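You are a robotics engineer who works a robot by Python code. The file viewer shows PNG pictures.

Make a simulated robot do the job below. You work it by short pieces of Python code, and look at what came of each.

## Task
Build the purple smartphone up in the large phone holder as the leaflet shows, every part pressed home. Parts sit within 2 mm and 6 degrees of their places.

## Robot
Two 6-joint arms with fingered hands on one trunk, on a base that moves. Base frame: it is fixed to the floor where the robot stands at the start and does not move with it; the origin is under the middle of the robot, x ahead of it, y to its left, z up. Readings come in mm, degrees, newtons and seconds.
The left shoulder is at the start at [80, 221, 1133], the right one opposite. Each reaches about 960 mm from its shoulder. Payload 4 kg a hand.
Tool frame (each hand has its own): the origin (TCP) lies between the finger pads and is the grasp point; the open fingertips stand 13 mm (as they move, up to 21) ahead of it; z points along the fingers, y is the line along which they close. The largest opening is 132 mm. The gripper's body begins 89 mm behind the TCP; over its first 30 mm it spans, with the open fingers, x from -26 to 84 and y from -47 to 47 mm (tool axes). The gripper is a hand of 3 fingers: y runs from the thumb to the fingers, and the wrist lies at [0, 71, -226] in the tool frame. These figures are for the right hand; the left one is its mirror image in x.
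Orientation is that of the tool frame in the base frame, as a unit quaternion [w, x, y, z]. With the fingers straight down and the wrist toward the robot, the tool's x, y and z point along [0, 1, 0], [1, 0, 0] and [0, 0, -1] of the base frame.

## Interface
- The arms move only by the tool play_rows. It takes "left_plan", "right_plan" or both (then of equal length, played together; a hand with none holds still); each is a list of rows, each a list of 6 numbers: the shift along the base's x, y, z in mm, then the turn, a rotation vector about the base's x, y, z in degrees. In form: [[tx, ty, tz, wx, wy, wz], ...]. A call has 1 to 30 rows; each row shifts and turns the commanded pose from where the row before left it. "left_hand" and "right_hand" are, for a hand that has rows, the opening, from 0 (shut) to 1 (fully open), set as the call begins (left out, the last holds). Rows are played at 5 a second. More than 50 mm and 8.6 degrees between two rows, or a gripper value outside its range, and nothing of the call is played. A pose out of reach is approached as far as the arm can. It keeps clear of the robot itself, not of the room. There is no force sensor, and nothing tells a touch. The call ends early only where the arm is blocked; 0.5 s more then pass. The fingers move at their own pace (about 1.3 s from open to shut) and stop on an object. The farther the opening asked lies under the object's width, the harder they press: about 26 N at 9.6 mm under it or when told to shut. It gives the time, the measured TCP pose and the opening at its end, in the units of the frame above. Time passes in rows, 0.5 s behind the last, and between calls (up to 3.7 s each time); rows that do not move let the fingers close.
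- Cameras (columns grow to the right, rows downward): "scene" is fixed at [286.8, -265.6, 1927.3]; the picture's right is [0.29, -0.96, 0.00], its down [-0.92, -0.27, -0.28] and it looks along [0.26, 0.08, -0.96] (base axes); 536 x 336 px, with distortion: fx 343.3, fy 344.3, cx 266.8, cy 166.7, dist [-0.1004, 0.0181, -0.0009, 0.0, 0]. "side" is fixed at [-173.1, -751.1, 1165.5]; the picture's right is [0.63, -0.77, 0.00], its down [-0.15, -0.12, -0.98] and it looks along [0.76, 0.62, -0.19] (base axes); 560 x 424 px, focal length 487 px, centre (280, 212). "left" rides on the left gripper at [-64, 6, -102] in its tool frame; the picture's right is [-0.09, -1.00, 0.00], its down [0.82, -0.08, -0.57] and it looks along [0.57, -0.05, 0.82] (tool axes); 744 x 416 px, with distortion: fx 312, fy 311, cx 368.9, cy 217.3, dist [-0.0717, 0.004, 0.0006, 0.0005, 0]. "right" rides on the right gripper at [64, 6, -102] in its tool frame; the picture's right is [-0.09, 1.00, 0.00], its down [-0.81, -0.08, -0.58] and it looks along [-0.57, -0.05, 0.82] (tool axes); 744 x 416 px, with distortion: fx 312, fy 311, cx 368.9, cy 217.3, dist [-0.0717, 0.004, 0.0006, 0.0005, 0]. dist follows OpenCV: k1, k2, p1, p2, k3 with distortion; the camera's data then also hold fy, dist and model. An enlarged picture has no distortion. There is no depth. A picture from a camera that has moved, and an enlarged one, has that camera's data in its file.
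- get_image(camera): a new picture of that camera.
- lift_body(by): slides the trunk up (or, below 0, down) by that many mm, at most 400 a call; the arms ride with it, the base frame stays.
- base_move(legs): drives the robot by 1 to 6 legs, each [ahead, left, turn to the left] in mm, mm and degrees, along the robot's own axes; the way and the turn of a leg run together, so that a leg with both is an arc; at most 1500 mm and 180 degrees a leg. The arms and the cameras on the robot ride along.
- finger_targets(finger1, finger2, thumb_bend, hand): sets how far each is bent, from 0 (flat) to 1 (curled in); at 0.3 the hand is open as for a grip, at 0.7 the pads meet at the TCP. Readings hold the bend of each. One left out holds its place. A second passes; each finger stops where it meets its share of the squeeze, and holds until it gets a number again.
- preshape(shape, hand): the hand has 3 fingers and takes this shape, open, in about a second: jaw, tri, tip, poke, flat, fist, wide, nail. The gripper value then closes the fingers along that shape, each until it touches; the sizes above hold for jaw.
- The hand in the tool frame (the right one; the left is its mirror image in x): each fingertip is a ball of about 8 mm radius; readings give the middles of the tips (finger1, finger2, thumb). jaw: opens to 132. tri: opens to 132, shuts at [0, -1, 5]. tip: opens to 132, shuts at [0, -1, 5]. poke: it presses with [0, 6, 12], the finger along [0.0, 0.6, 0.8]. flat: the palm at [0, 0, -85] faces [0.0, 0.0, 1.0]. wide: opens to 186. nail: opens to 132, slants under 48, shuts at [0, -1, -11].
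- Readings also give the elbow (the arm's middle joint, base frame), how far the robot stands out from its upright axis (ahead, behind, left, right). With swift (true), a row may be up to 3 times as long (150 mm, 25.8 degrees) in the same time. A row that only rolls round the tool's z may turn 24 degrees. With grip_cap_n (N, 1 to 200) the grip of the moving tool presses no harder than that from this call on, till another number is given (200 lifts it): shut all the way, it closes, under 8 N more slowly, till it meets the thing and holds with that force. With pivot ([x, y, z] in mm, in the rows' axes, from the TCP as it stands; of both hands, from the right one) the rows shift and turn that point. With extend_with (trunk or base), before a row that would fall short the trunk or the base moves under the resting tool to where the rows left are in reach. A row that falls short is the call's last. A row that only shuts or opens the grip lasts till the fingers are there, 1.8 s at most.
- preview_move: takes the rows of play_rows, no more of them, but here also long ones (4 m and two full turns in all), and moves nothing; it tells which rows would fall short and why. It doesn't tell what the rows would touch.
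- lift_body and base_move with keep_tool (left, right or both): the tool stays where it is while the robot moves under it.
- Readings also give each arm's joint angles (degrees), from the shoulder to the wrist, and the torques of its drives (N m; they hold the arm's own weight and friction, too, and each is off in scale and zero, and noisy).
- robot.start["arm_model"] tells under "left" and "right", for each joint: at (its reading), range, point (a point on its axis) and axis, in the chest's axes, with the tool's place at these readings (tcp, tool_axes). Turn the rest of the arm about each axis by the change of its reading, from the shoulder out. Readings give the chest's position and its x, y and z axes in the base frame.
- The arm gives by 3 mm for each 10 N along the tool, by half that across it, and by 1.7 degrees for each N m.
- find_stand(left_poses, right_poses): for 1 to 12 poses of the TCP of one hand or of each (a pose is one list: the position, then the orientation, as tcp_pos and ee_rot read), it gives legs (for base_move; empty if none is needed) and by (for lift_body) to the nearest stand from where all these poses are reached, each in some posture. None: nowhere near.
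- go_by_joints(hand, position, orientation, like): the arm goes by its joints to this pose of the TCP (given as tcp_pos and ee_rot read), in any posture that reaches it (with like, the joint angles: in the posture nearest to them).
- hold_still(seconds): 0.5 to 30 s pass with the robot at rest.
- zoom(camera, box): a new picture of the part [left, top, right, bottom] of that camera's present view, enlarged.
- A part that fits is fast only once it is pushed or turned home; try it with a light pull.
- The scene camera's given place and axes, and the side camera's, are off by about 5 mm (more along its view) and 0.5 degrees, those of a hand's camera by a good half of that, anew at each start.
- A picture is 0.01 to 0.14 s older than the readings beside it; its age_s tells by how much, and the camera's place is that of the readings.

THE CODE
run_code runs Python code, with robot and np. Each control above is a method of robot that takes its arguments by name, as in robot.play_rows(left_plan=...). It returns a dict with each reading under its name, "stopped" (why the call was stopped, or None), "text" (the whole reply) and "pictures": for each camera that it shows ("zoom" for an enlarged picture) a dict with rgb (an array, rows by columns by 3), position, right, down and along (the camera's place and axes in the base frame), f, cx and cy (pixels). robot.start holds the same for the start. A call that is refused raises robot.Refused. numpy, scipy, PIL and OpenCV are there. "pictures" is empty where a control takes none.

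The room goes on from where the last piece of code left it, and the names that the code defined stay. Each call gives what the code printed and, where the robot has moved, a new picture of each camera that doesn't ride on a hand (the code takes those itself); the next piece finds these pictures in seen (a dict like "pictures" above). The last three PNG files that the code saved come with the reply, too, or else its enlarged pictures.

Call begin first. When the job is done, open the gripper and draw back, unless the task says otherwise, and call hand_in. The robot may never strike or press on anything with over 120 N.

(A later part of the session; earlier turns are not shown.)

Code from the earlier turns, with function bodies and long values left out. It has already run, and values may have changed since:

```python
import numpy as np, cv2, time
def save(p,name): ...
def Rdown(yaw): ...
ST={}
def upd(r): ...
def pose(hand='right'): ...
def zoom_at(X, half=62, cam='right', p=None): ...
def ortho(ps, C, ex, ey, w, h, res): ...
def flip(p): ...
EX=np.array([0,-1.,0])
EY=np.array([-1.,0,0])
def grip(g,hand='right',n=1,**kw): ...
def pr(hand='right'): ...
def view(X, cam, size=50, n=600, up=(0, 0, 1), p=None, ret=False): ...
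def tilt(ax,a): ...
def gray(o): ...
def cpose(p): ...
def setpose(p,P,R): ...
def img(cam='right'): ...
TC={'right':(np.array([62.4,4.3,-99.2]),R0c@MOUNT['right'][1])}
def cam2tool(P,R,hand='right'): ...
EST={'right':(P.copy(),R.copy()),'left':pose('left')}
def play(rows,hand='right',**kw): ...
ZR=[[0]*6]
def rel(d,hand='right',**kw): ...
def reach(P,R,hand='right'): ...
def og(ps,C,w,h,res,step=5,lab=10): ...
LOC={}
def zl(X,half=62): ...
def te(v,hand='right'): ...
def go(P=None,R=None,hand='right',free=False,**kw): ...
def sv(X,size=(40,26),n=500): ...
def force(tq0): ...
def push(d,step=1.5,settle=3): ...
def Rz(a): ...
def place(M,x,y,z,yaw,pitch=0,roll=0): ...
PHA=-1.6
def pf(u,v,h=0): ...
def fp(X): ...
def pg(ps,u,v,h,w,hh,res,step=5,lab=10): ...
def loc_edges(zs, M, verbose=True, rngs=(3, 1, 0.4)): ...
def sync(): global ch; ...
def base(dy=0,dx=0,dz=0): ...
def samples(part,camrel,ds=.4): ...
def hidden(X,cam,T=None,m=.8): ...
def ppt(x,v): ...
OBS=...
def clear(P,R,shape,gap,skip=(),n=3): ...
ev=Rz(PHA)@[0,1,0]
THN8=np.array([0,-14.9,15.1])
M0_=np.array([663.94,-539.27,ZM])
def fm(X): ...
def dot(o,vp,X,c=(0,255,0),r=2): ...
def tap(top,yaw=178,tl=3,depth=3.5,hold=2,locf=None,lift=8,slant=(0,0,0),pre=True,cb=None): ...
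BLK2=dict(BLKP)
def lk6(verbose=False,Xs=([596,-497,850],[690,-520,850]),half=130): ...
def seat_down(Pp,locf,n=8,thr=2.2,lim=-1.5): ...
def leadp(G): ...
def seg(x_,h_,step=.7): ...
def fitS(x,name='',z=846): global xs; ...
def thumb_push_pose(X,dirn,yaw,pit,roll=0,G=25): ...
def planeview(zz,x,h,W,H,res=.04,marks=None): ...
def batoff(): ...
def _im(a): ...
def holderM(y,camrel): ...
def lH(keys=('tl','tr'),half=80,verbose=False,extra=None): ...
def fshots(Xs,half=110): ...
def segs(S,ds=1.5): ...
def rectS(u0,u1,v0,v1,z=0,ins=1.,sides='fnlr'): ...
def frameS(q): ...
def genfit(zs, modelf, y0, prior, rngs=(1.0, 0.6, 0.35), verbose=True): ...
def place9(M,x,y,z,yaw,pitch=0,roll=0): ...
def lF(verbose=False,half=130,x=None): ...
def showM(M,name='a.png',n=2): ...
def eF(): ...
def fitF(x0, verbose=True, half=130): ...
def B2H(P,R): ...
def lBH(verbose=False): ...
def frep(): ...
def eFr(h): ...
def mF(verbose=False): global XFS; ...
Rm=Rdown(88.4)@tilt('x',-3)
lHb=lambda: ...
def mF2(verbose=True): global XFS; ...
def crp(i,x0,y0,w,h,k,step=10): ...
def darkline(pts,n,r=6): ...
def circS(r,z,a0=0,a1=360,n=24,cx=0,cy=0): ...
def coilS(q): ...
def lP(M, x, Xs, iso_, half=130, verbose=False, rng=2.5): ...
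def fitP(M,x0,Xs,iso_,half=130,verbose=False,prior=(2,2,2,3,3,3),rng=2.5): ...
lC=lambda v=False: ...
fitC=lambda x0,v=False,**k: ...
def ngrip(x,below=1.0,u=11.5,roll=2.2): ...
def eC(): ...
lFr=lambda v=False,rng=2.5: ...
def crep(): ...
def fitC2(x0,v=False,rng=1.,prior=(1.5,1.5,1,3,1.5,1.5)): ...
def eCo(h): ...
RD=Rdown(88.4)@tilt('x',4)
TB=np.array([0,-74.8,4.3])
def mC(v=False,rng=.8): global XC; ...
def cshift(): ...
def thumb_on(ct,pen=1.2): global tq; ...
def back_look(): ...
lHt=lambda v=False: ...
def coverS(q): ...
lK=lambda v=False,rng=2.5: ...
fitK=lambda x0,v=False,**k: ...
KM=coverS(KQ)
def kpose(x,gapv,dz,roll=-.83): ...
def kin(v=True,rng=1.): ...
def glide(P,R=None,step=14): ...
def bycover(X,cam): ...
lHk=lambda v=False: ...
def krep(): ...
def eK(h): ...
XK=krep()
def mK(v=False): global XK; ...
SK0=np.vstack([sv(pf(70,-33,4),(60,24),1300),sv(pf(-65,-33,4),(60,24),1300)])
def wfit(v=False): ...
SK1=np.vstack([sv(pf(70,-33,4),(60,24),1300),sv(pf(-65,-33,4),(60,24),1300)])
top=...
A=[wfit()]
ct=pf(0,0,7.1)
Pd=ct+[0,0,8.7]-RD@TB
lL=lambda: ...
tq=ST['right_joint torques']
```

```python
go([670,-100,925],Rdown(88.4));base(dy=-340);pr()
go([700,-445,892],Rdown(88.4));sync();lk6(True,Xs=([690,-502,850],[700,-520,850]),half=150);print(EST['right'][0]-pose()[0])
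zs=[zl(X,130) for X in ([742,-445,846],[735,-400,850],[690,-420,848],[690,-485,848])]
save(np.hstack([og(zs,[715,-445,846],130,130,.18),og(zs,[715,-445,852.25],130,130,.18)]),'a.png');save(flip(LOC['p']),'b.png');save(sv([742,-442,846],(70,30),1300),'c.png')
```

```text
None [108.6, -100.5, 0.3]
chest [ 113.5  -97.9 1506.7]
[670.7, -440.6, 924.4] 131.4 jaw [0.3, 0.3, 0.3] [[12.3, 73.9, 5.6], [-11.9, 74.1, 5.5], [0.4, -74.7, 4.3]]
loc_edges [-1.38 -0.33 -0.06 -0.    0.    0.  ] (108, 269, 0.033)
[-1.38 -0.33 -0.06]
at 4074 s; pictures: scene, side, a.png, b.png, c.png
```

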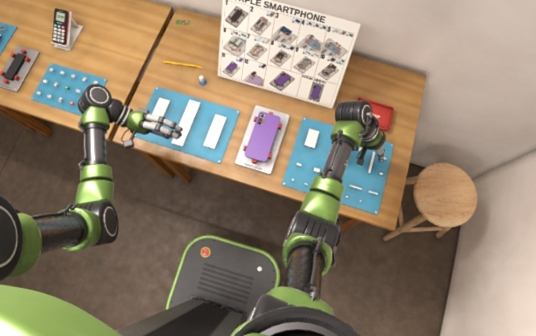

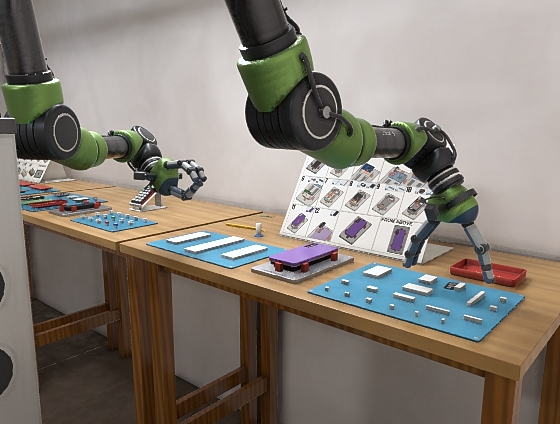

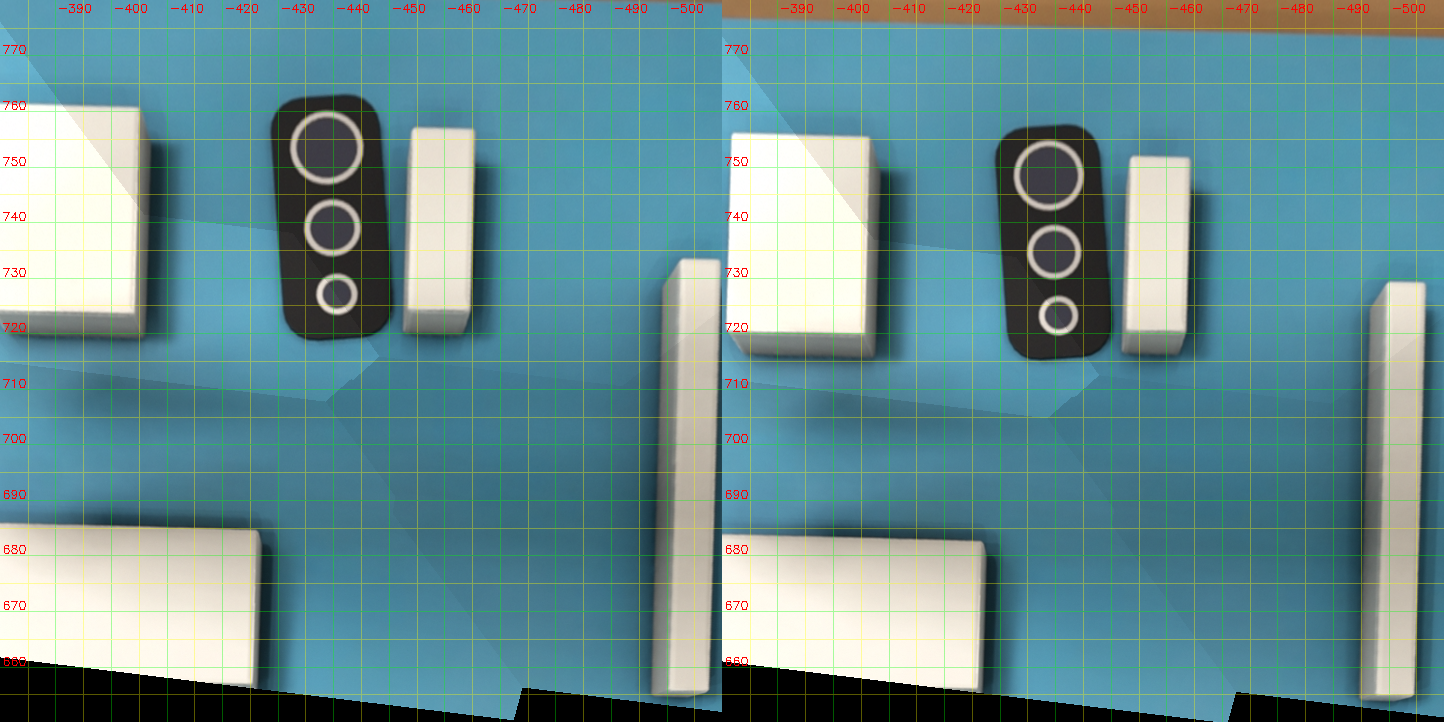

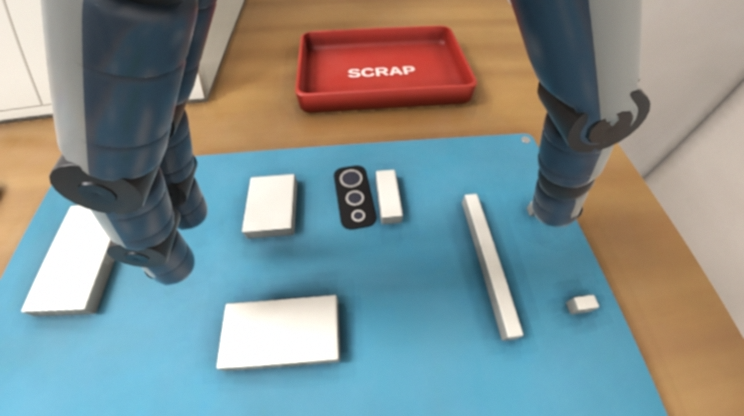

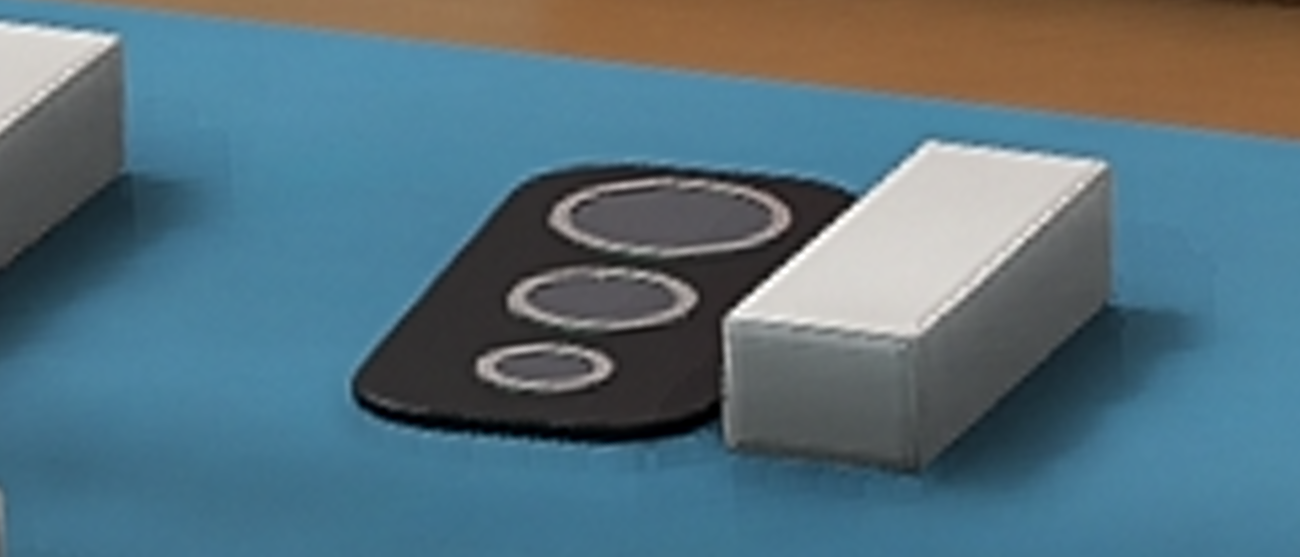

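```python
OBS['p_coil']=(738.2,-394.0,35.5,25.3,-1.6,852.3);OBS['p_bat']=(718.6,-292.2,64,35,-1.6,852.3)
BLK3={'boxes':[b for b in BLK2['boxes']]}
for k in ('p_lens','p_coil','p_mb'):
    o=OBS[k];c=fm([o[0],o[1],0]);BLK3['boxes'].append((c[0],c[1],o[2],o[3],.15,7.85,1.2,'fnlr'))
EST['right']=(EST['right'][0]+[0,-4.2,0],EST['right'][1])
def lraw(M,Xs,half=130,verbose=False,rngs=(2,.8,.4)):
    p=img();P0,R0=cpose(p);t,Rt=TC['right'];Pe=EST['right'][0]+(R0@Rt.T)@t;M=M[~hidden(M[:,:3],Pe,m=1.5)]
    zs=[setpose(zoom_at(X,half=half,p=setpose(p,Pe,R0)),Pe,R0) for X in Xs]
    P,R=loc_edges(zs,M,verbose,rngs=rngs);LOC.update(cam=(P,R),p=p,z=[setpose(z,P,R) for z in zs]);EST['right']=cam2tool(P,R);return EST['right']
cam=te(TC['right'][0]);M=place(samples(BLK2,fm(cam)),*M0_,-1.6);lraw(M,[[690,-502,850],[700,-530,850]],150,True);print(EST['right'][0]-pose()[0])
zs=[zl(X,110) for X in ([742,-445,846],[735,-400,850],[675,-415,850])]
B3={}
for k,z,y0 in (('p_lens',zs[0],[737.3,-458,31.5,11]),('p_coil',zs[1],[738.2,-394,35.5,25.3]),('p_mb',zs[2],[668,-402,31,51])):
    def bm(y):
        S=samples({'boxes':[(0,0,y[2],y[3],.15,7.85,1.2,'fnlr')]},Rz(1.6)@(LOC['cam'][0]-[y0[0],y0[1],844.3]),ds=100) if False else None
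        c=Rz(1.6)@(LOC['cam'][0]-[y0[0],y0[1],844.3]);S=[]
        for s,n in zip('fnlr',([1,0],[-1,0],[0,1],[0,-1])):
            low=c[:2]@n>(y0[2] if n[0] else y0[3])/2;S+=rectS(-y[2]/2,y[2]/2,-y[3]/2,y[3]/2,.15 if low else 7.85,1.2,s)
        return place9(segs(S),y[0],y[1],844.3,-1.6)
    y=genfit([z],bm,y0,[2,2,2,2],rngs=(2.5,1,.5));B3[k]=y
def lensS(q):
    L,W,u1,r1,u2,r2,u3,r3=q
    return np.vstack([circS(r1,0.1,n=28,cx=u1),circS(r2,0.1,n=24,cx=u2),circS(r3,0.1,n=16,cx=u3),segs(rectS(-L/2,L/2,-W/2,W/2,-.2,6,'flr')+rectS(-L/2,L/2,-W/2,W/2,-1.,6,'n'))])
y=genfit([zs[0]],lambda y:place9(lensS(y[3:]),y[0],y[1],845.4,y[2]),[741.3,-438.9,3.5,44,20,12.6,6.6,-1.9,5.1,-13.9,3.7],[2,2,2]+[.5]*8,rngs=(1.2,.6,.4,.3))
LQ=y[3:].copy();LM=lensS(LQ);XL=np.r_[y[:2],845.4,y[2],0,0];o=zs[0]['rgb'].copy();dot(o,zs[0],place9(LM,*XL)[:,:3],r=1);save(cv2.resize(o[::-1,::-1],None,fx=1.7,fy=1.7),'a.png')
```

```text
loc_edges [-0.06  0.57 -0.39  0.   -0.01  0.  ] (36, 282, 0.044)
[-1.43 -3.95 -0.45]
genfit [ 736.18 -458.38   31.02   10.8 ] (17, 23, 48, 0.03)
genfit [ 737.94 -395.53   35.26   24.58] (34, 35, 48, 0.018)
genfit [ 667.81 -403.92   30.92   50.54] (25, 27, 48, 0.03)
genfit [ 741.35 -438.76   -2.12   43.77   19.44   12.67    6.87   -2.08    5.29  -14.67    4.63] (24, 26, 116, 0.016)
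at 4074 s; pictures: a.png
```

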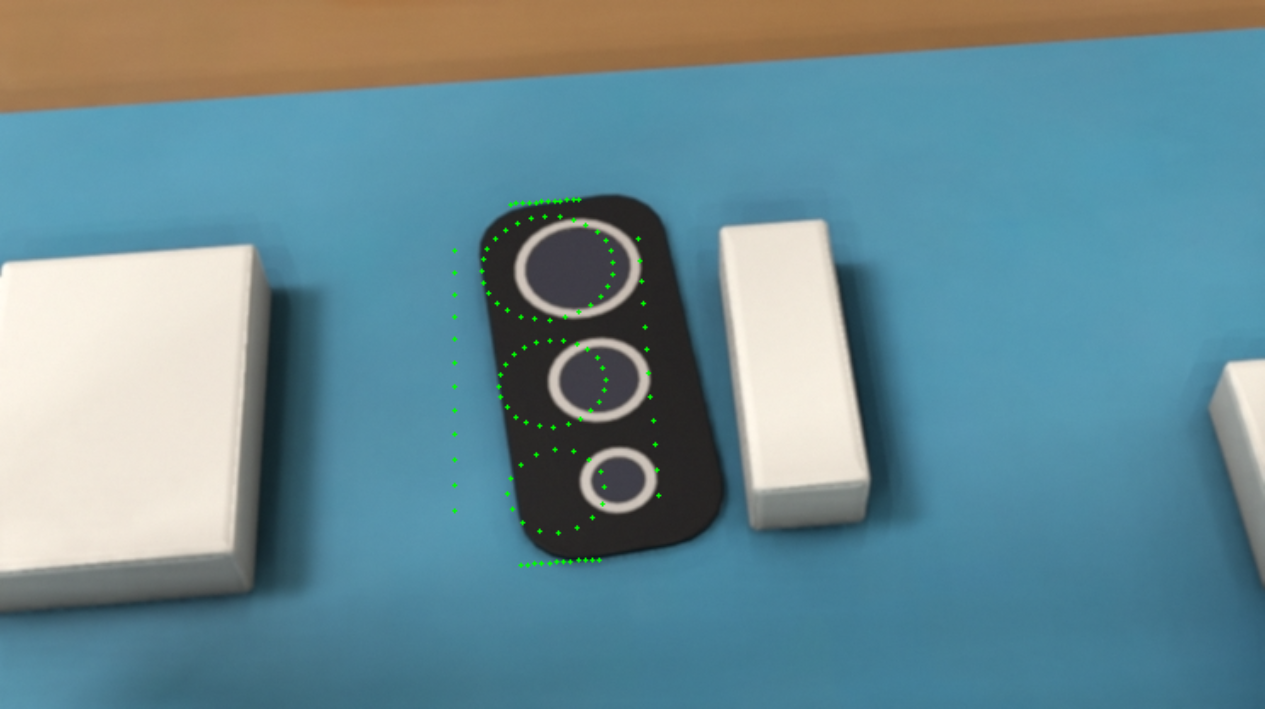

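```python
sync();cam=te(TC['right'][0]);M=place(samples(BLK2,fm(cam)),*M0_,-1.6);lraw(M,[[690,-502,850],[700,-530,850]],150,True);print(EST['right'][0]-pose()[0])
zs=[zl(X,110) for X in ([742,-445,846],[735,-400,850],[675,-415,850])]
def blockM(y,y0,cam):
    c=Rz(1.6)@(cam-[y0[0],y0[1],844.3]);S=[]
    for s,n in zip('fnlr',([1,0],[-1,0],[0,1],[0,-1])):
        d=c[:2]@n-(y0[2] if n[0] else y0[3])/2
        if abs(d)>6: S+=rectS(-y[2]/2,y[2]/2,-y[3]/2,y[3]/2,.15 if d>0 else 7.85,1.2,s)
    return place9(segs(S),y[0],y[1],844.3,-1.6)
for k,z,y0 in (('p_lens',zs[0],[736.4,-458.6,31.3,11]),('p_coil',zs[1],[738,-393,35.3,25]),('p_mb',zs[2],[667.8,-402,31,50.5])):
    B3[k]=genfit([z],lambda y:blockM(y,y0,LOC['cam'][0]),y0,[2,2,2,2],rngs=(1.5,1,.5));OBS[k]=(*B3[k],-1.6,852.3)
y=genfit([zs[0]],lambda y:place9(lensS(y[3:]),y[0],y[1],845.4,y[2]),[741.3,-439.8,3.5,44,20,12.6,6.6,-1.9,5.1,-13.9,3.7],[2,2,2]+[.5]*8,rngs=(1.2,.6,.4,.3))
LQ=y[3:].copy();LM=lensS(LQ);XL=np.r_[y[:2],845.4,y[2],0,0];o=zs[0]['rgb'].copy();dot(o,zs[0],place9(LM,*XL)[:,:3],r=1);dot(o,zs[0],blockM(B3['p_lens'],B3['p_lens'],LOC['cam'][0])[:,:3],r=1);save(cv2.resize(o[::-1,::-1],None,fx=1.7,fy=1.7),'a.png')
```

```text
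loc_edges [-1.47 -0.16  0.31 -0.01  0.01  0.01] (113, 269, 0.038)
[-1.48 -0.16  0.3 ]
genfit [ 736.54 -458.37   31.22   10.92] (47, 48, 48, 0.016)
genfit [ 738.34 -393.42   35.47   25.15] (46, 47, 48, 0.014)
genfit [ 667.89 -401.45   31.04   49.69] (33, 33, 48, 0.009)
genfit [ 741.84 -439.46    4.     43.87   19.99   12.29    6.62   -2.26    5.11  -14.29    3.7 ] (112, 114, 116, 0.012)
at 4074 s; pictures: a.png
```

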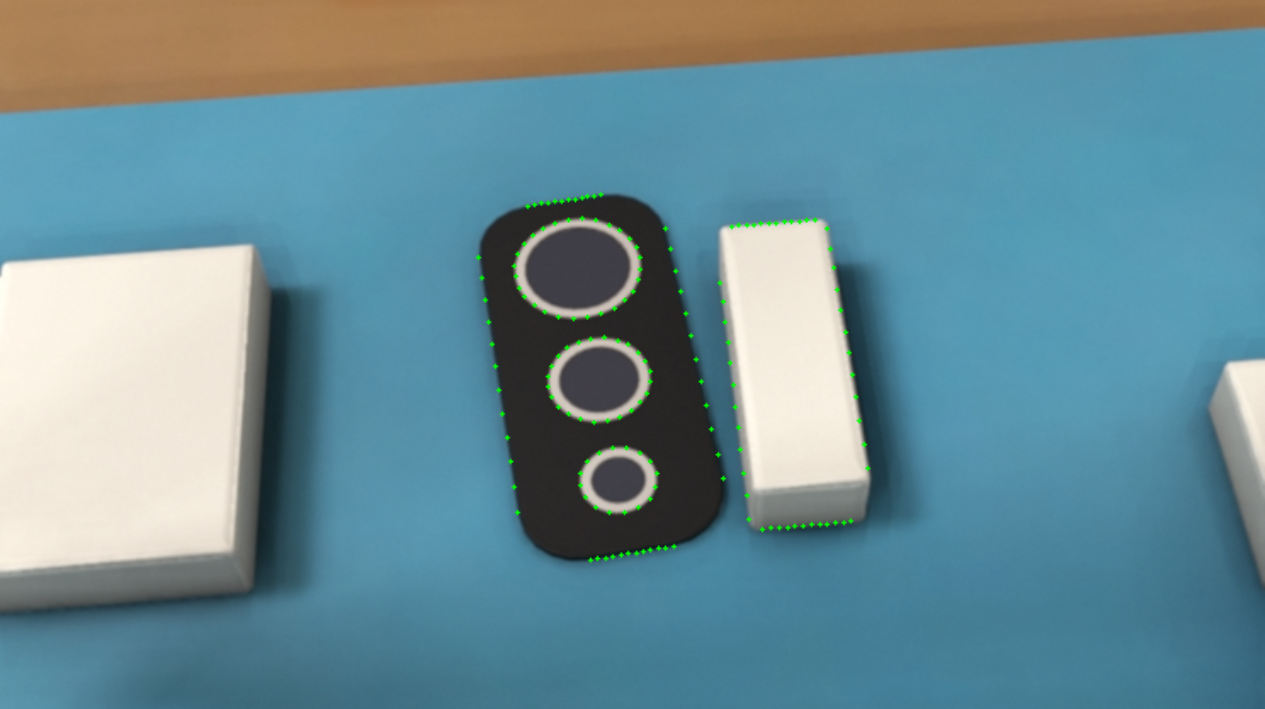

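```python
def lMt(v=False,keys=('p_lens','p_coil','p_mb','p_flex'),half=150,rngs=(2,.8,.4)):
    cam=te(TC['right'][0]);Ms=[];Xs=[]
    for k in keys:
        o=OBS[k];Ms.append(blockM(o[:4],o[:4],cam)[:,:6]);Xs.append([o[0],o[1],850])
    return lraw(np.vstack(Ms),Xs,half,v,rngs)
blocks=[k for k in OBS if k.startswith('p_') or k in('brL','brS')];sk_=[k for k in OBS if k not in blocks]
res=[]
per=np.array([[a,b,0] for a in np.linspace(-22,22,9) for b in (-10,10)]+[[s*22,0,0] for s in (-1,1)])
def boxd(C):
    out=1e9
    for k in blocks:
        cx,cy,lx,ly,a,top=OBS[k];d=(C-[cx,cy,0])@Rz(a);q=np.c_[np.abs(d[:,0])-lx/2,np.abs(d[:,1])-ly/2];out=min(out,(np.linalg.norm(np.maximum(q,0),axis=1)+np.minimum(q.max(1),0)).min())
    return out
for x_ in range(660,761,5):
    for y_ in range(-480,-419,4):
        for a in range(-60,61,10):
            c=np.array([x_,y_,844.3])
            if boxd(c+per@Rz(a).T)<2: continue
            R=Rdown(90+a)@tilt('x',2.5);P=c-R@[0,-1,-1.8];cl=clear(P,R,'nail',19,sk_,1)[0];res.append((cl[0],x_,y_,a,cl[1],str(cl[2])))
res.sort(reverse=True)
for a in range(-60,61,10): print([r for r in res if r[3]==a][:3])
save(flip(img()),'a.png')
```

```text
[(6.7, 665, -468, -60, 'p_lens', 'f2'), (6.6, 665, -472, -60, 'p_lens', 'f2'), (5.4, 660, -468, -60, 'p_mb', 'f1')]
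[(4.5, 670, -472, -50, 'p_lens', 'f2'), (4.5, 665, -472, -50, 'p_mb', 'f1'), (4.2, 670, -468, -50, 'p_mb', 'f1')]
[(3.2, 685, -460, -40, 'p_lens', 'f2'), (2.9, 690, -452, -40, 'p_mb', 'f1'), (2.7, 675, -472, -40, 'p_flex', 'th')]
[(3.2, 690, -460, -30, 'p_mb', 'f1'), (3.2, 685, -468, -30, 'p_mb', 'f1'), (1.4, 690, -464, -30, 'p_lens', 'f2')]
[(1.9, 690, -468, -20, 'p_mb', 'f1'), (0.4, 690, -472, -20, 'p_flex', 'th'), (0.3, 690, -464, -20, 'p_mb', 'f1')]
[(0.5, 695, -468, -10, 'p_mb', 'f1'), (-0.0, 695, -472, -10, 'p_flex', 'th'), (-0.5, 695, -464, -10, 'p_mb', 'f1')]
[(3.9, 740, -460, 0, 'p_lens', 'f1'), (3.8, 735, -460, 0, 'p_lens', 'f1'), (-1.3, 675, -472, 0, 'p_mb', 'f1')]
[(0.1, 695, -472, 10, 'p_flex', 'th'), (0.0, 690, -472, 10, 'p_flex', 'th'), (-0.1, 685, -472, 10, 'p_flex', 'th')]
[(0.7, 695, -472, 20, 'p_flex', 'th'), (0.4, 695, -468, 20, 'p_mb', 'f1'), (-0.9, 690, -472, 20, 'p_mb', 'f2')]
[(-0.6, 700, -476, 30, 'p_flex', 'th'), (-0.7, 695, -476, 30, 'p_flex', 'th'), (-0.8, 690, -476, 30, 'p_flex', 'th')]
[(3.0, 660, -472, 40, 'p_flex', 'th'), (1.8, 660, -468, 40, 'p_mb', 'f2'), (1.4, 665, -472, 40, 'p_mb', 'f2')]
[(7.4, 660, -468, 50, 'p_mb', 'f2'), (5.4, 665, -472, 50, 'p_flex', 'th'), (5.3, 660, -472, 50, 'p_flex', 'th')]
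[(10.2, 665, -468, 60, 'p_mb', 'f2'), (8.7, 660, -468, 60, 'p_gb', 'f2'), (8.5, 675, -472, 60, 'p_flex', 'th')]
at 4074 s; pictures: a.png
```

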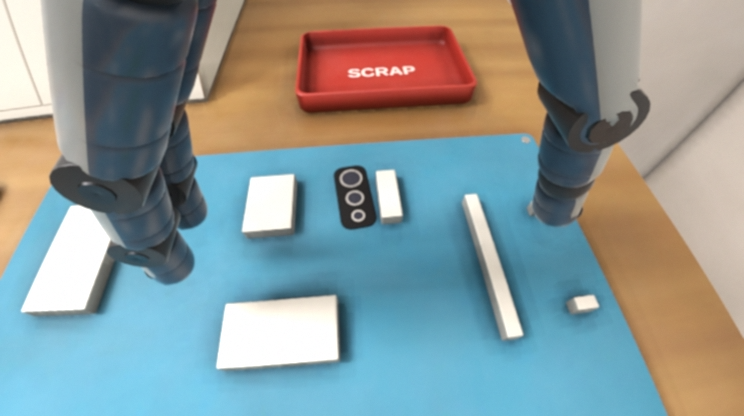

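```python
RD2=Rdown(88.4)@tilt('x',-5)
def thumb_down(ct,R,locf,pen=1.2):
    global tq
    Pd=ct+[0,0,8.7]-R@TB;print('reach',round(reach(Pd,R)[0],1))
    go(Pd+[0,0,18],R,step=15);locf(True);go(Pd+[0,0,5],R,step=4);locf()
    push(list((ct+[0,0,10.2]-te(TB))),step=1.5);locf();tq=ST['right_joint torques']
    for k in range(8):
        if te(TB)[2]-ct[2]<8.7-pen+.3: break
        push([0,0,-.6],step=.6);locf()
    print('thumb on',(te(TB)-ct).round(2),round(force(tq),1))
lM2=lambda v=False: lMt(v,keys=('p_coil','p_mb'),half=130)
ct=ppt(XL,[-8,1.5,0]);thumb_down(ct,RD2,lM2)
A=[sv([730,-440,848],(90,36),1300)]
push([-8,0,0],step=2);lM2();print((te(TB)-ct).round(2))
A.append(sv([730,-440,848],(90,36),1300));save(np.vstack(A),'b.png');save(flip(zl(ct,110)),'a.png')
```

```text
reach 30.8
loc_edges [ 0.7  -0.89 -0.83 -0.01  0.02  0.01] (66, 96, 0.039)
thumb on [-0.57 -0.44  7.37] -0.6
[-7.92 -0.21  7.32]
at 4084 s; pictures: scene, side, b.png, a.png
```

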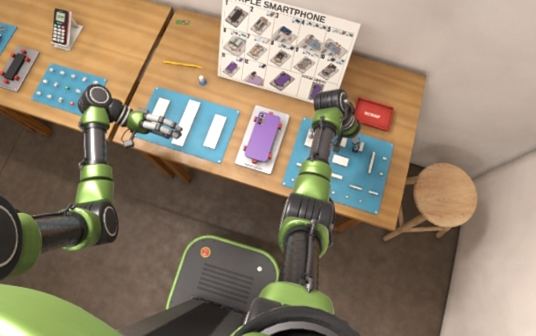

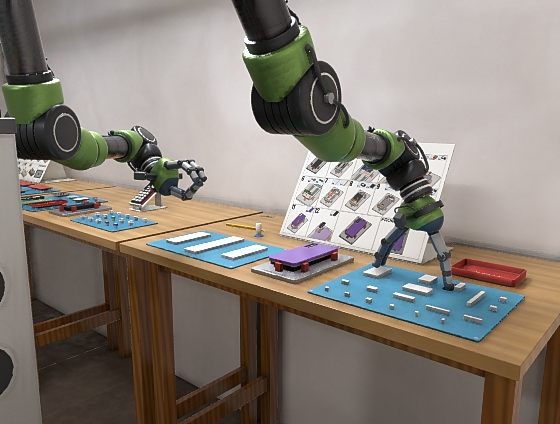

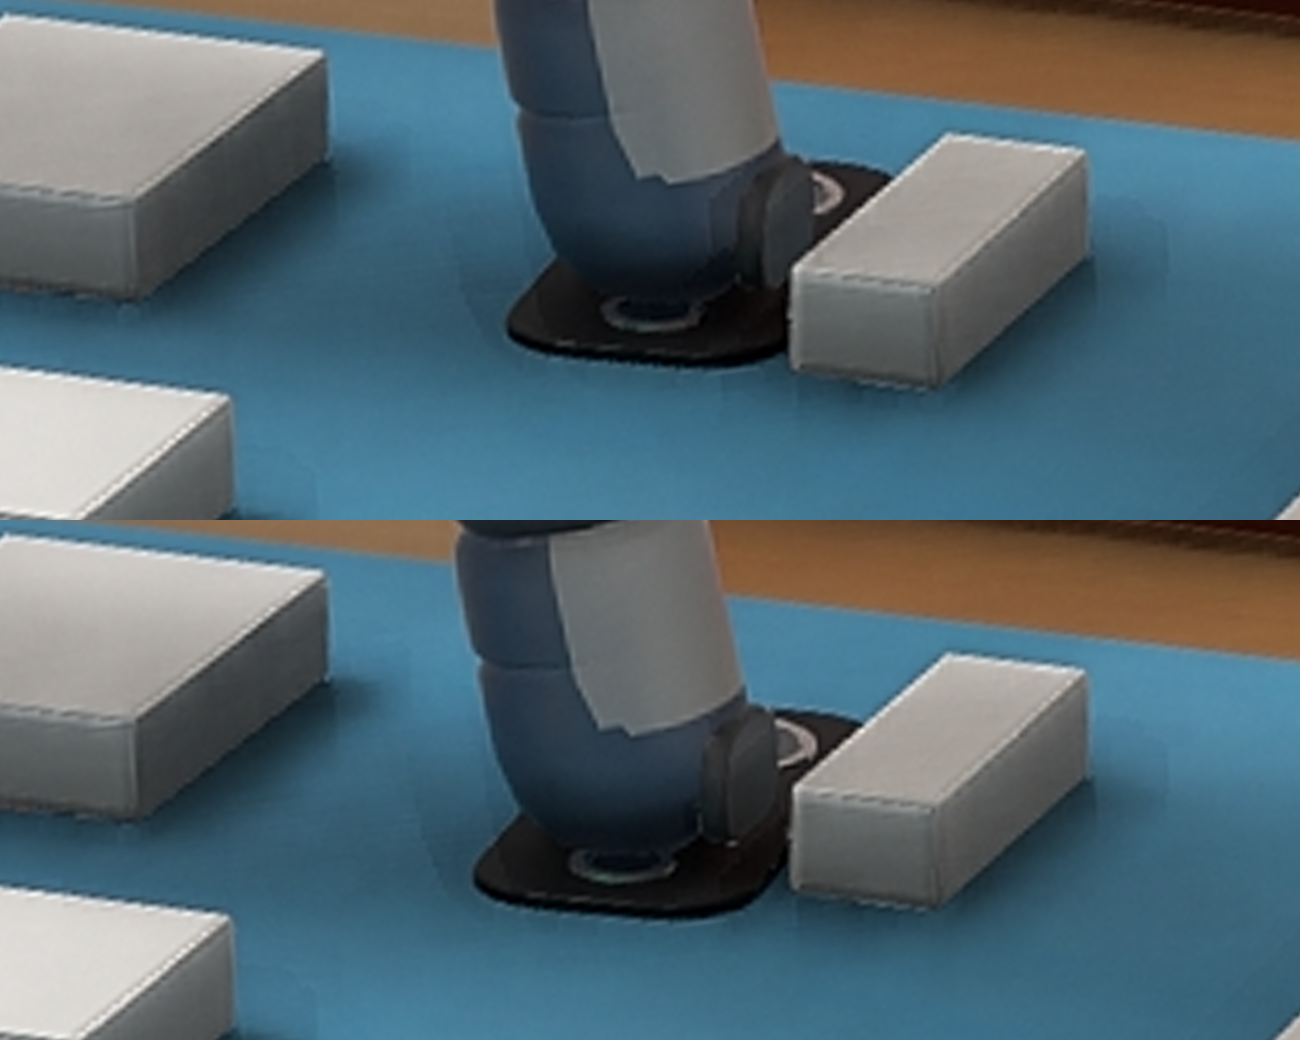

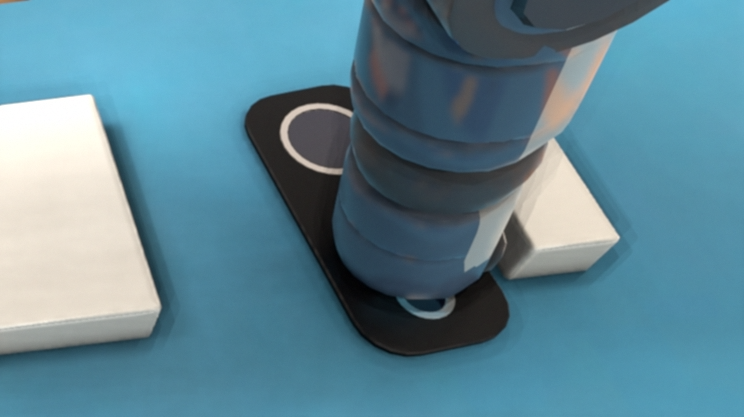

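```python
lM3=lambda v=False: lMt(v,keys=('p_coil','p_mb'),half=130)
def slide_to(pts,locf,zc=845.4+7.35):
    for q in pts:
        d=np.r_[q,zc]-te(TB);d[2]=np.clip(d[2]*.5,-.4,.4);push(list(d),step=2.5,settle=2);locf();print((te(TB)-[0,0,845.4]).round(1),end=' ')
    print()
slide_to([(716,-439.3),(706,-441),(696,-446),(686,-451),(676,-454),(665,-455)],lM3)
push([0,0,6],step=1.);rel([0,0,25],step=6)
def findL(x0,v=True,dy=(-30,-20,-10,0,10,20,30)):
    z=zl(x0[:3],130);o=gray(ortho([z],x0[:3],EX,EY,80,80,.15));m=(o<70).astype(np.uint8);m=cv2.morphologyEx(m,cv2.MORPH_OPEN,np.ones((5,5),np.uint8))
    cs=[c for c in cv2.findContours(m,cv2.RETR_EXTERNAL,cv2.CHAIN_APPROX_NONE)[0] if 25000<cv2.contourArea(c)<45000];c=cs[0];(cx,cy),(w,h),a=cv2.minAreaRect(c)
    d=np.array([np.cos(np.radians(a)),np.sin(np.radians(a))]) if w>h else np.array([-np.sin(np.radians(a)),np.cos(np.radians(a))]);D=EX*d[0]+EY*d[1];yaw=np.degrees(np.arctan2(D[1],D[0]));yaw=(yaw-x0[3]+90)%180-90+x0[3]
    C=x0[:3]+EX*(cx-o.shape[1]/2)*.15+EY*(cy-o.shape[0]/2)*.15
    y=genfit([z],lambda y:place9(LM,y[0],y[1],x0[2],y[2]),[C[0],C[1],yaw],[2,2,4],rngs=(.7,.4,.3),verbose=v);LOC['z']=[z];return np.r_[y[:2],x0[2],y[2],0,0]
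go([668,-455,890],Rdown(88.4));lMt(True);XL=findL(np.array([676,-453,845.4,10,0,0]));showM(place9(LM,*XL),n=1);save(flip(LOC['p']),'b.png')
```

```text
[ 715.3 -439.2    7.8] [ 706.  -440.9    7.4] [ 695.7 -445.9    7.5] [ 686.6 -451.2    7.2] [ 677.1 -454.1    7.1] [ 664.3 -455.3    7.3] 
loc_edges [ 0.34  0.15  0.15 -0.01  0.01  0.04] (123, 180, 0.056)
genfit [ 673.46 -453.09   11.92] (116, 116, 116, 0.026)
at 4099 s; pictures: scene, side, a.png, b.png
```

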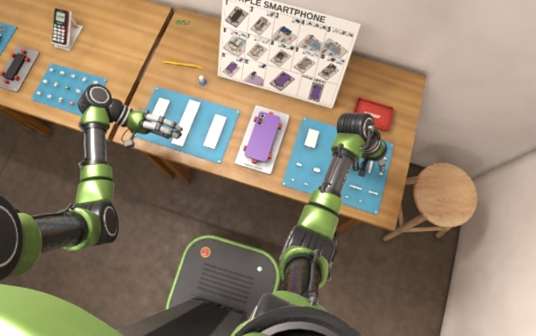

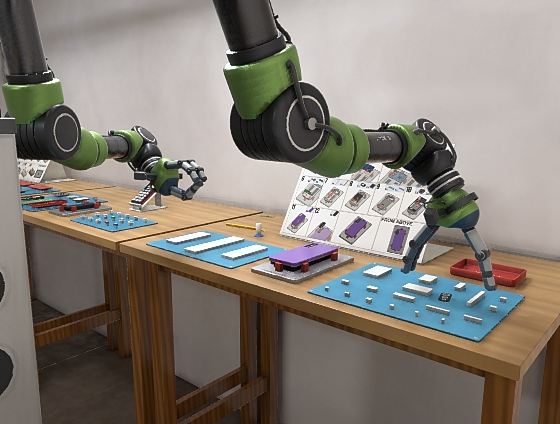

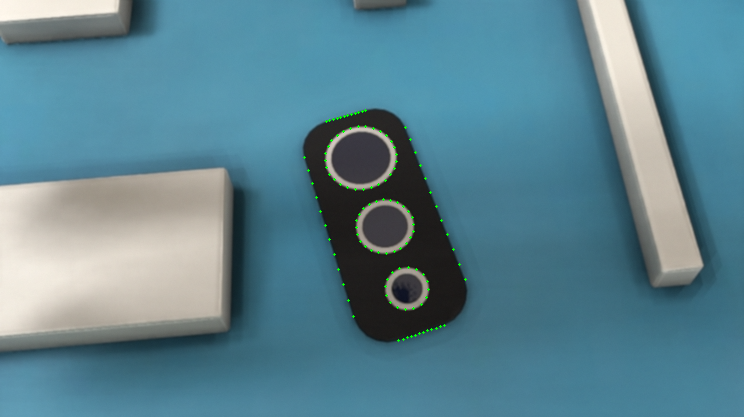

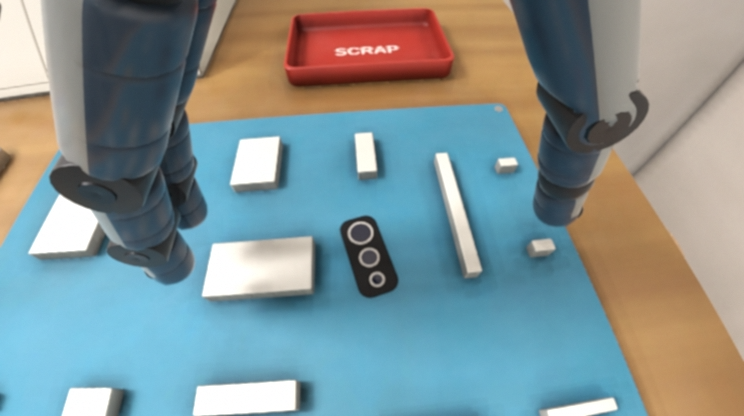

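```python
ct=ppt(XL,[16,0,0]);thumb_down(ct,RD2,lM3)
tail=ppt(XL,[-17,0,0])[:2];slide_to([tail+33*np.array([np.cos(np.radians(a)),np.sin(np.radians(a))]) for a in (0,-13,-26,-39,-48,-57)],lM3)
push([0,0,6],step=1.);rel([0,0,25],step=6)
go([668,-465,890],Rdown(88.4));lMt(True);XL=findL(np.array([668,-468,845.4,-45,0,0]));showM(place9(LM,*XL),n=1)
R=Rdown(90+XL[3])@tilt('x',2.5);P=np.r_[XL[:2],844.3]-R@[0,-1,-1.8];print(clear(P,R,'nail',19,sk_,3),reach(P,R))
```

```text
reach 29.3
loc_edges [-0.91 -0.24 -0.21 -0.01  0.03  0.05] (49, 72, 0.028)
thumb on [0.45 0.27 7.63] 0.1
[ 689.4 -456.2    7.4] [ 689.  -463.8    7.3] [ 686.6 -471.6    7.3] [ 682.2 -477.3    7.6] [ 679.  -480.7    7.2] [ 675.2 -483.9    6.9] 
loc_edges [-0.92 -0.74  0.27 -0.    0.03  0.01] (103, 171, 0.068)
genfit [ 659.57 -488.75   11.14] (27, 38, 116, 0.045)
[(-6.3, 'p_flex', 'th'), (11.4, 'p_cx2', 'th'), (11.4, 'p_mb', 'f2')] (np.float64(46.2707345737455), array([  11.06,   14.14,    0.  ,   67.09,  -42.24,  -68.73, -100.75]))
at 4120 s; pictures: scene, side, a.png
```

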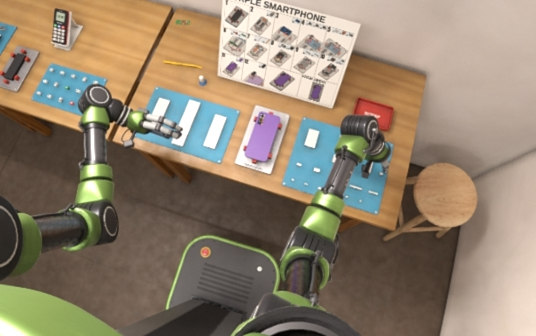

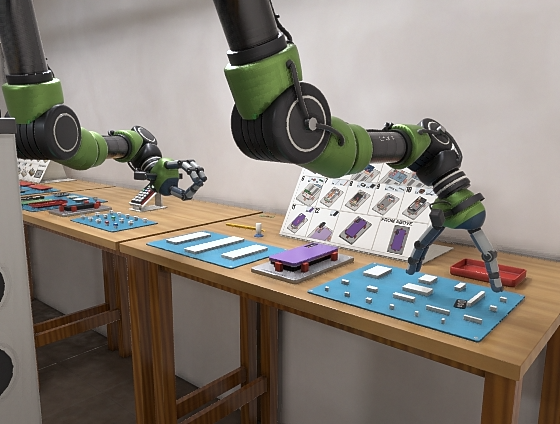

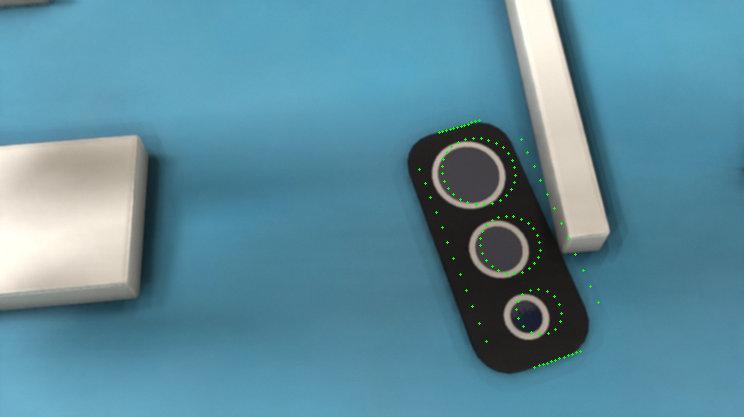

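```python
y=genfit(LOC['z'],lambda y:place9(LM,y[0],y[1],845.4,y[2]),[659.5,-486.8,11],[2,2,4],rngs=(.9,.5,.3));XL=np.r_[y[:2],845.4,y[2],0,0];showM(place9(LM,*XL),n=1)
res=[]
for x_ in range(620,661,4):
    for y_ in range(-500,-459,4):
        c=np.array([x_,y_,844.3]);a=XL[3];b=boxd(c+per@Rz(a).T)
        R=Rdown(90+a)@tilt('x',2.5);P=c-R@[0,-1,-1.8];cl=clear(P,R,'nail',19,sk_,1)[0];res.append((round(min(cl[0],b),1),x_,y_,cl[1],round(reach(P,R)[0]) if min(cl[0],b)>8 else None))
res.sort(reverse=True);print(res[:6])
```

```text
genfit [ 659.07 -486.65   10.43] (115, 116, 116, 0.053)
[(7.7, 632, -480, 'brL', None), (7.6, 636, -480, 'p_flex', None), (7.2, 632, -484, 'brL', None), (np.float64(7.1), 636, -484, 'p_flex', None), (6.1, 632, -476, 'p_gb', None), (6.0, 636, -476, 'p_gb', None)]
at 4120 s; pictures: a.png
```

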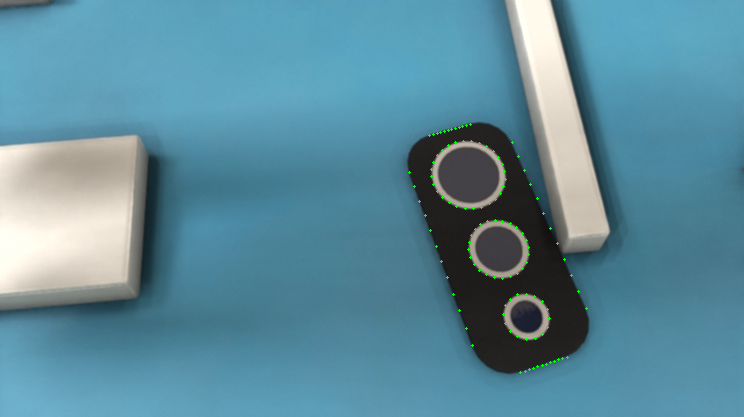

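```python
ct=ppt(XL,[0,2.5,0]);lM4=lambda v=False: lMt(v,keys=('p_coil','p_mb','p_lens'),half=130);thumb_down(ct,RD2,lM4)
d=np.array([633,-480])-XL[:2];c2=ct[:2]
slide_to([c2+[-3,5],c2+d*[.5,1],c2+d*[1.03,1]],lM4)
push([0,0,6],step=1.);rel([0,0,25],step=6)
go([632,-480,890],Rdown(100));lMt(True,keys=('p_lens','p_mb','p_flex'));XL=findL(np.array([633,-480,845.4,10,0,0]));showM(place9(LM,*XL),n=1)
R=Rdown(90+XL[3])@tilt('x',2.5);P=np.r_[XL[:2],844.3]-R@[0,-1,-1.8];print(clear(P,R,'nail',19,sk_,3),reach(P,R))
upd(robot.preshape(shape='nail',hand='right'));L=[]
for G in (20,9):
    grip(G/132);play(ZR*3);pr();L.append(view(te([0,0,-6]),'side',(50,20),1400))
save(np.vstack(L),'b.png')
```

```text
reach 29.8
loc_edges [-0.48  0.9  -0.07  0.   -0.02 -0.  ] (96, 144, 0.052)
thumb on [-0.06 -0.46  7.41] -0.0
[ 656.  -478.7    7. ] [ 645.1 -477.7    7.5] [ 632.1 -478.     7.4] 
loc_edges [-0.72 -0.77 -0.41  0.03  0.   -0.03] (89, 137, 0.063)
genfit [ 632.9  -479.4    10.01] (116, 116, 116, 0.017)
[(8.9, 'brL', 'f1'), (9.1, 'p_gb', 'f1'), (10.3, 'p_mb', 'f2')] (np.float64(43.93061785475024), array([  10.41,    9.59,    0.  ,   73.21,  -42.09,  -71.07, -100.49]))
[632.9, -479.2, 888.4] 19.6 nail [0.69, 0.69, 0.49] [[11.6, 17.4, -10.5], [-12.1, 19.3, -9.5], [-0.3, -19.0, -12.0]]
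[632.9, -479.2, 888.4] 8.3 nail [0.73, 0.72, 0.54] [[12.1, 11.0, -10.9], [-11.7, 12.3, -11.2], [0.2, -14.0, -11.5]]
at 4146 s; pictures: scene, side, a.png, b.png
```

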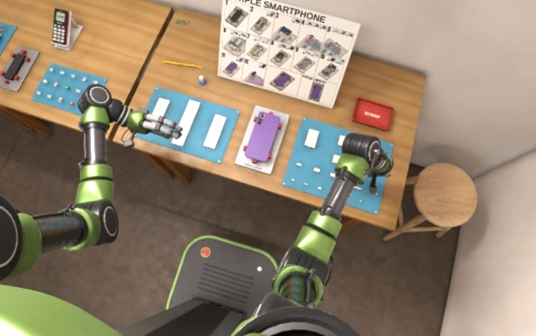

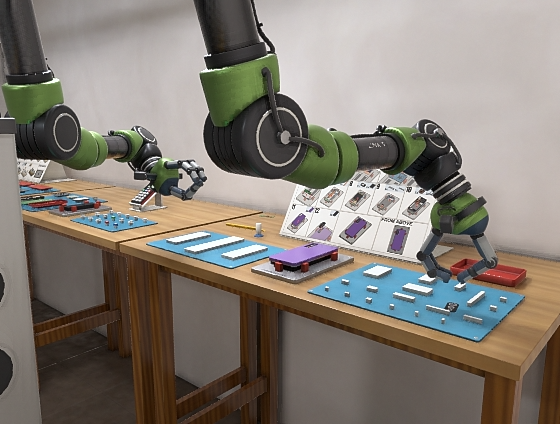

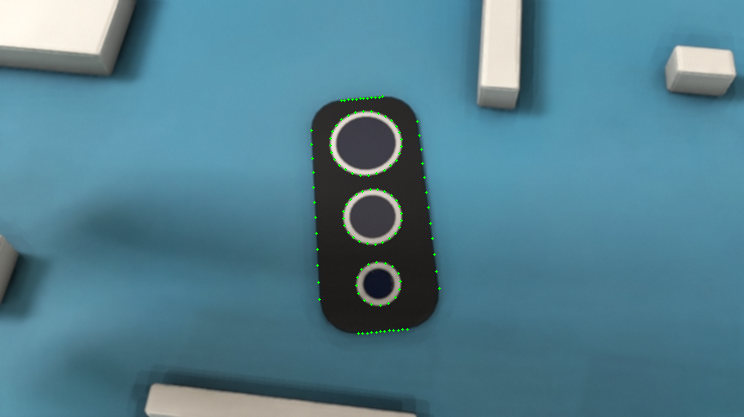

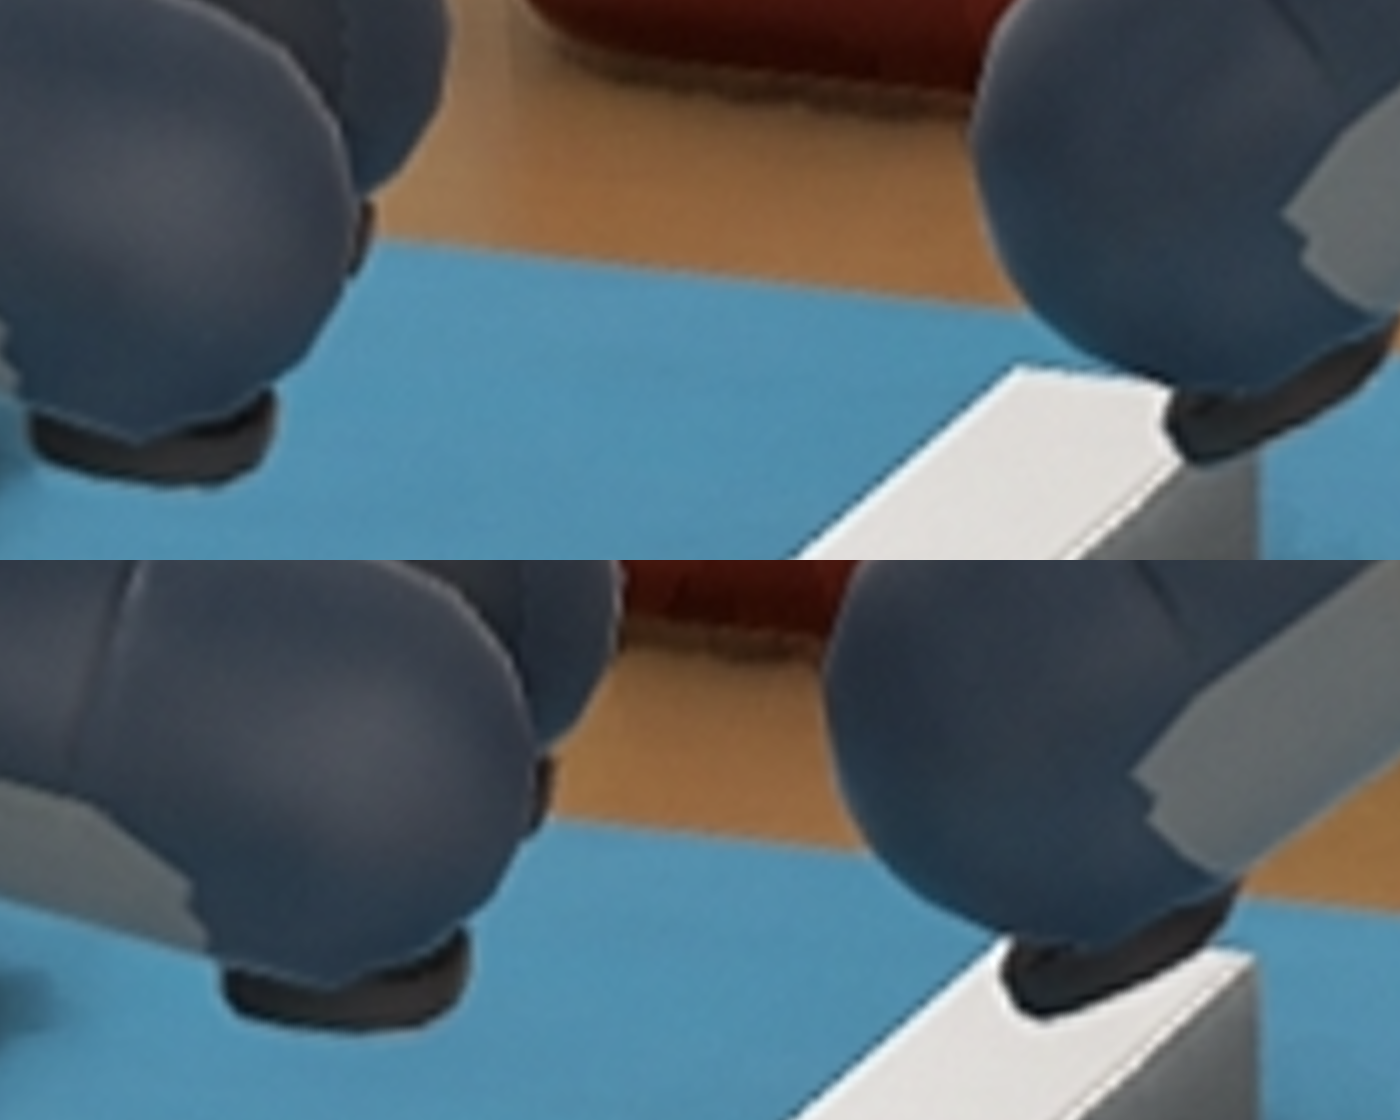

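```python
grip(19/132,grip_cap_n=5)
lM5=lambda v=False: lMt(v,keys=('p_lens','p_mb','p_flex'),half=130,rngs=(1.5,.7,.4))
liso=np.ones(len(LM),bool);liso[:68]=False
lLn=lambda v=False,rng=1.5: lP(LM,XL,[[0,0,0]],liso,90,v,rng)
RG=Rdown(90+XL[3])@tilt('x',1.5);PG=np.r_[XL[:2],844.3]-RG@[0,-1.8,-1.6]
go(PG+[0,0,14],RG,step=8);lM5(True);a=EST['right'][0].copy();lLn(True);print(EST['right'][0]-a)
go(PG+[0,0,4],RG,step=3);lLn(True);print(EST['right'][0]-PG);A=[sv(XL[:3]+[0,0,3],(56,20),1400)]
go(PG+[0,0,1.5],RG,step=2);lLn();seat_down(PG,lLn,n=9,thr=2.5,lim=-2.2);pr()
A.append(sv(XL[:3]+[0,0,3],(56,20),1400));save(np.vstack(A),'b.png');showM(place9(LM,*XL),n=1)
```

```text
loc_edges [-1.03  0.02  0.43  0.02  0.01 -0.01] (59, 97, 0.039)
loc_edges [-0.    0.02  0.07 -0.    0.    0.  ] (103, 116, 0.033)
[ 0.31 -0.1  -0.32]
loc_edges [-0.02  0.    0.09 -0.    0.   -0.  ] (95, 112, 0.034)
[ 0.52 -0.15  3.92]
[(0.97, 0.6), (0.19, 0.3), (-0.21, 2.3), (-0.42, 2.5), (-1.24, 1.4), (-0.54, 3.5)] [-0.01  0.01 -0.54]
[633.9, -477.6, 843.3] 18.5 nail [0.7, 0.7, 0.5] [[11.7, 17.1, -10.8], [-12.7, 18.1, -10.2], [-0.3, -18.0, -11.5]]
at 4158 s; pictures: scene, side, b.png, a.png
```

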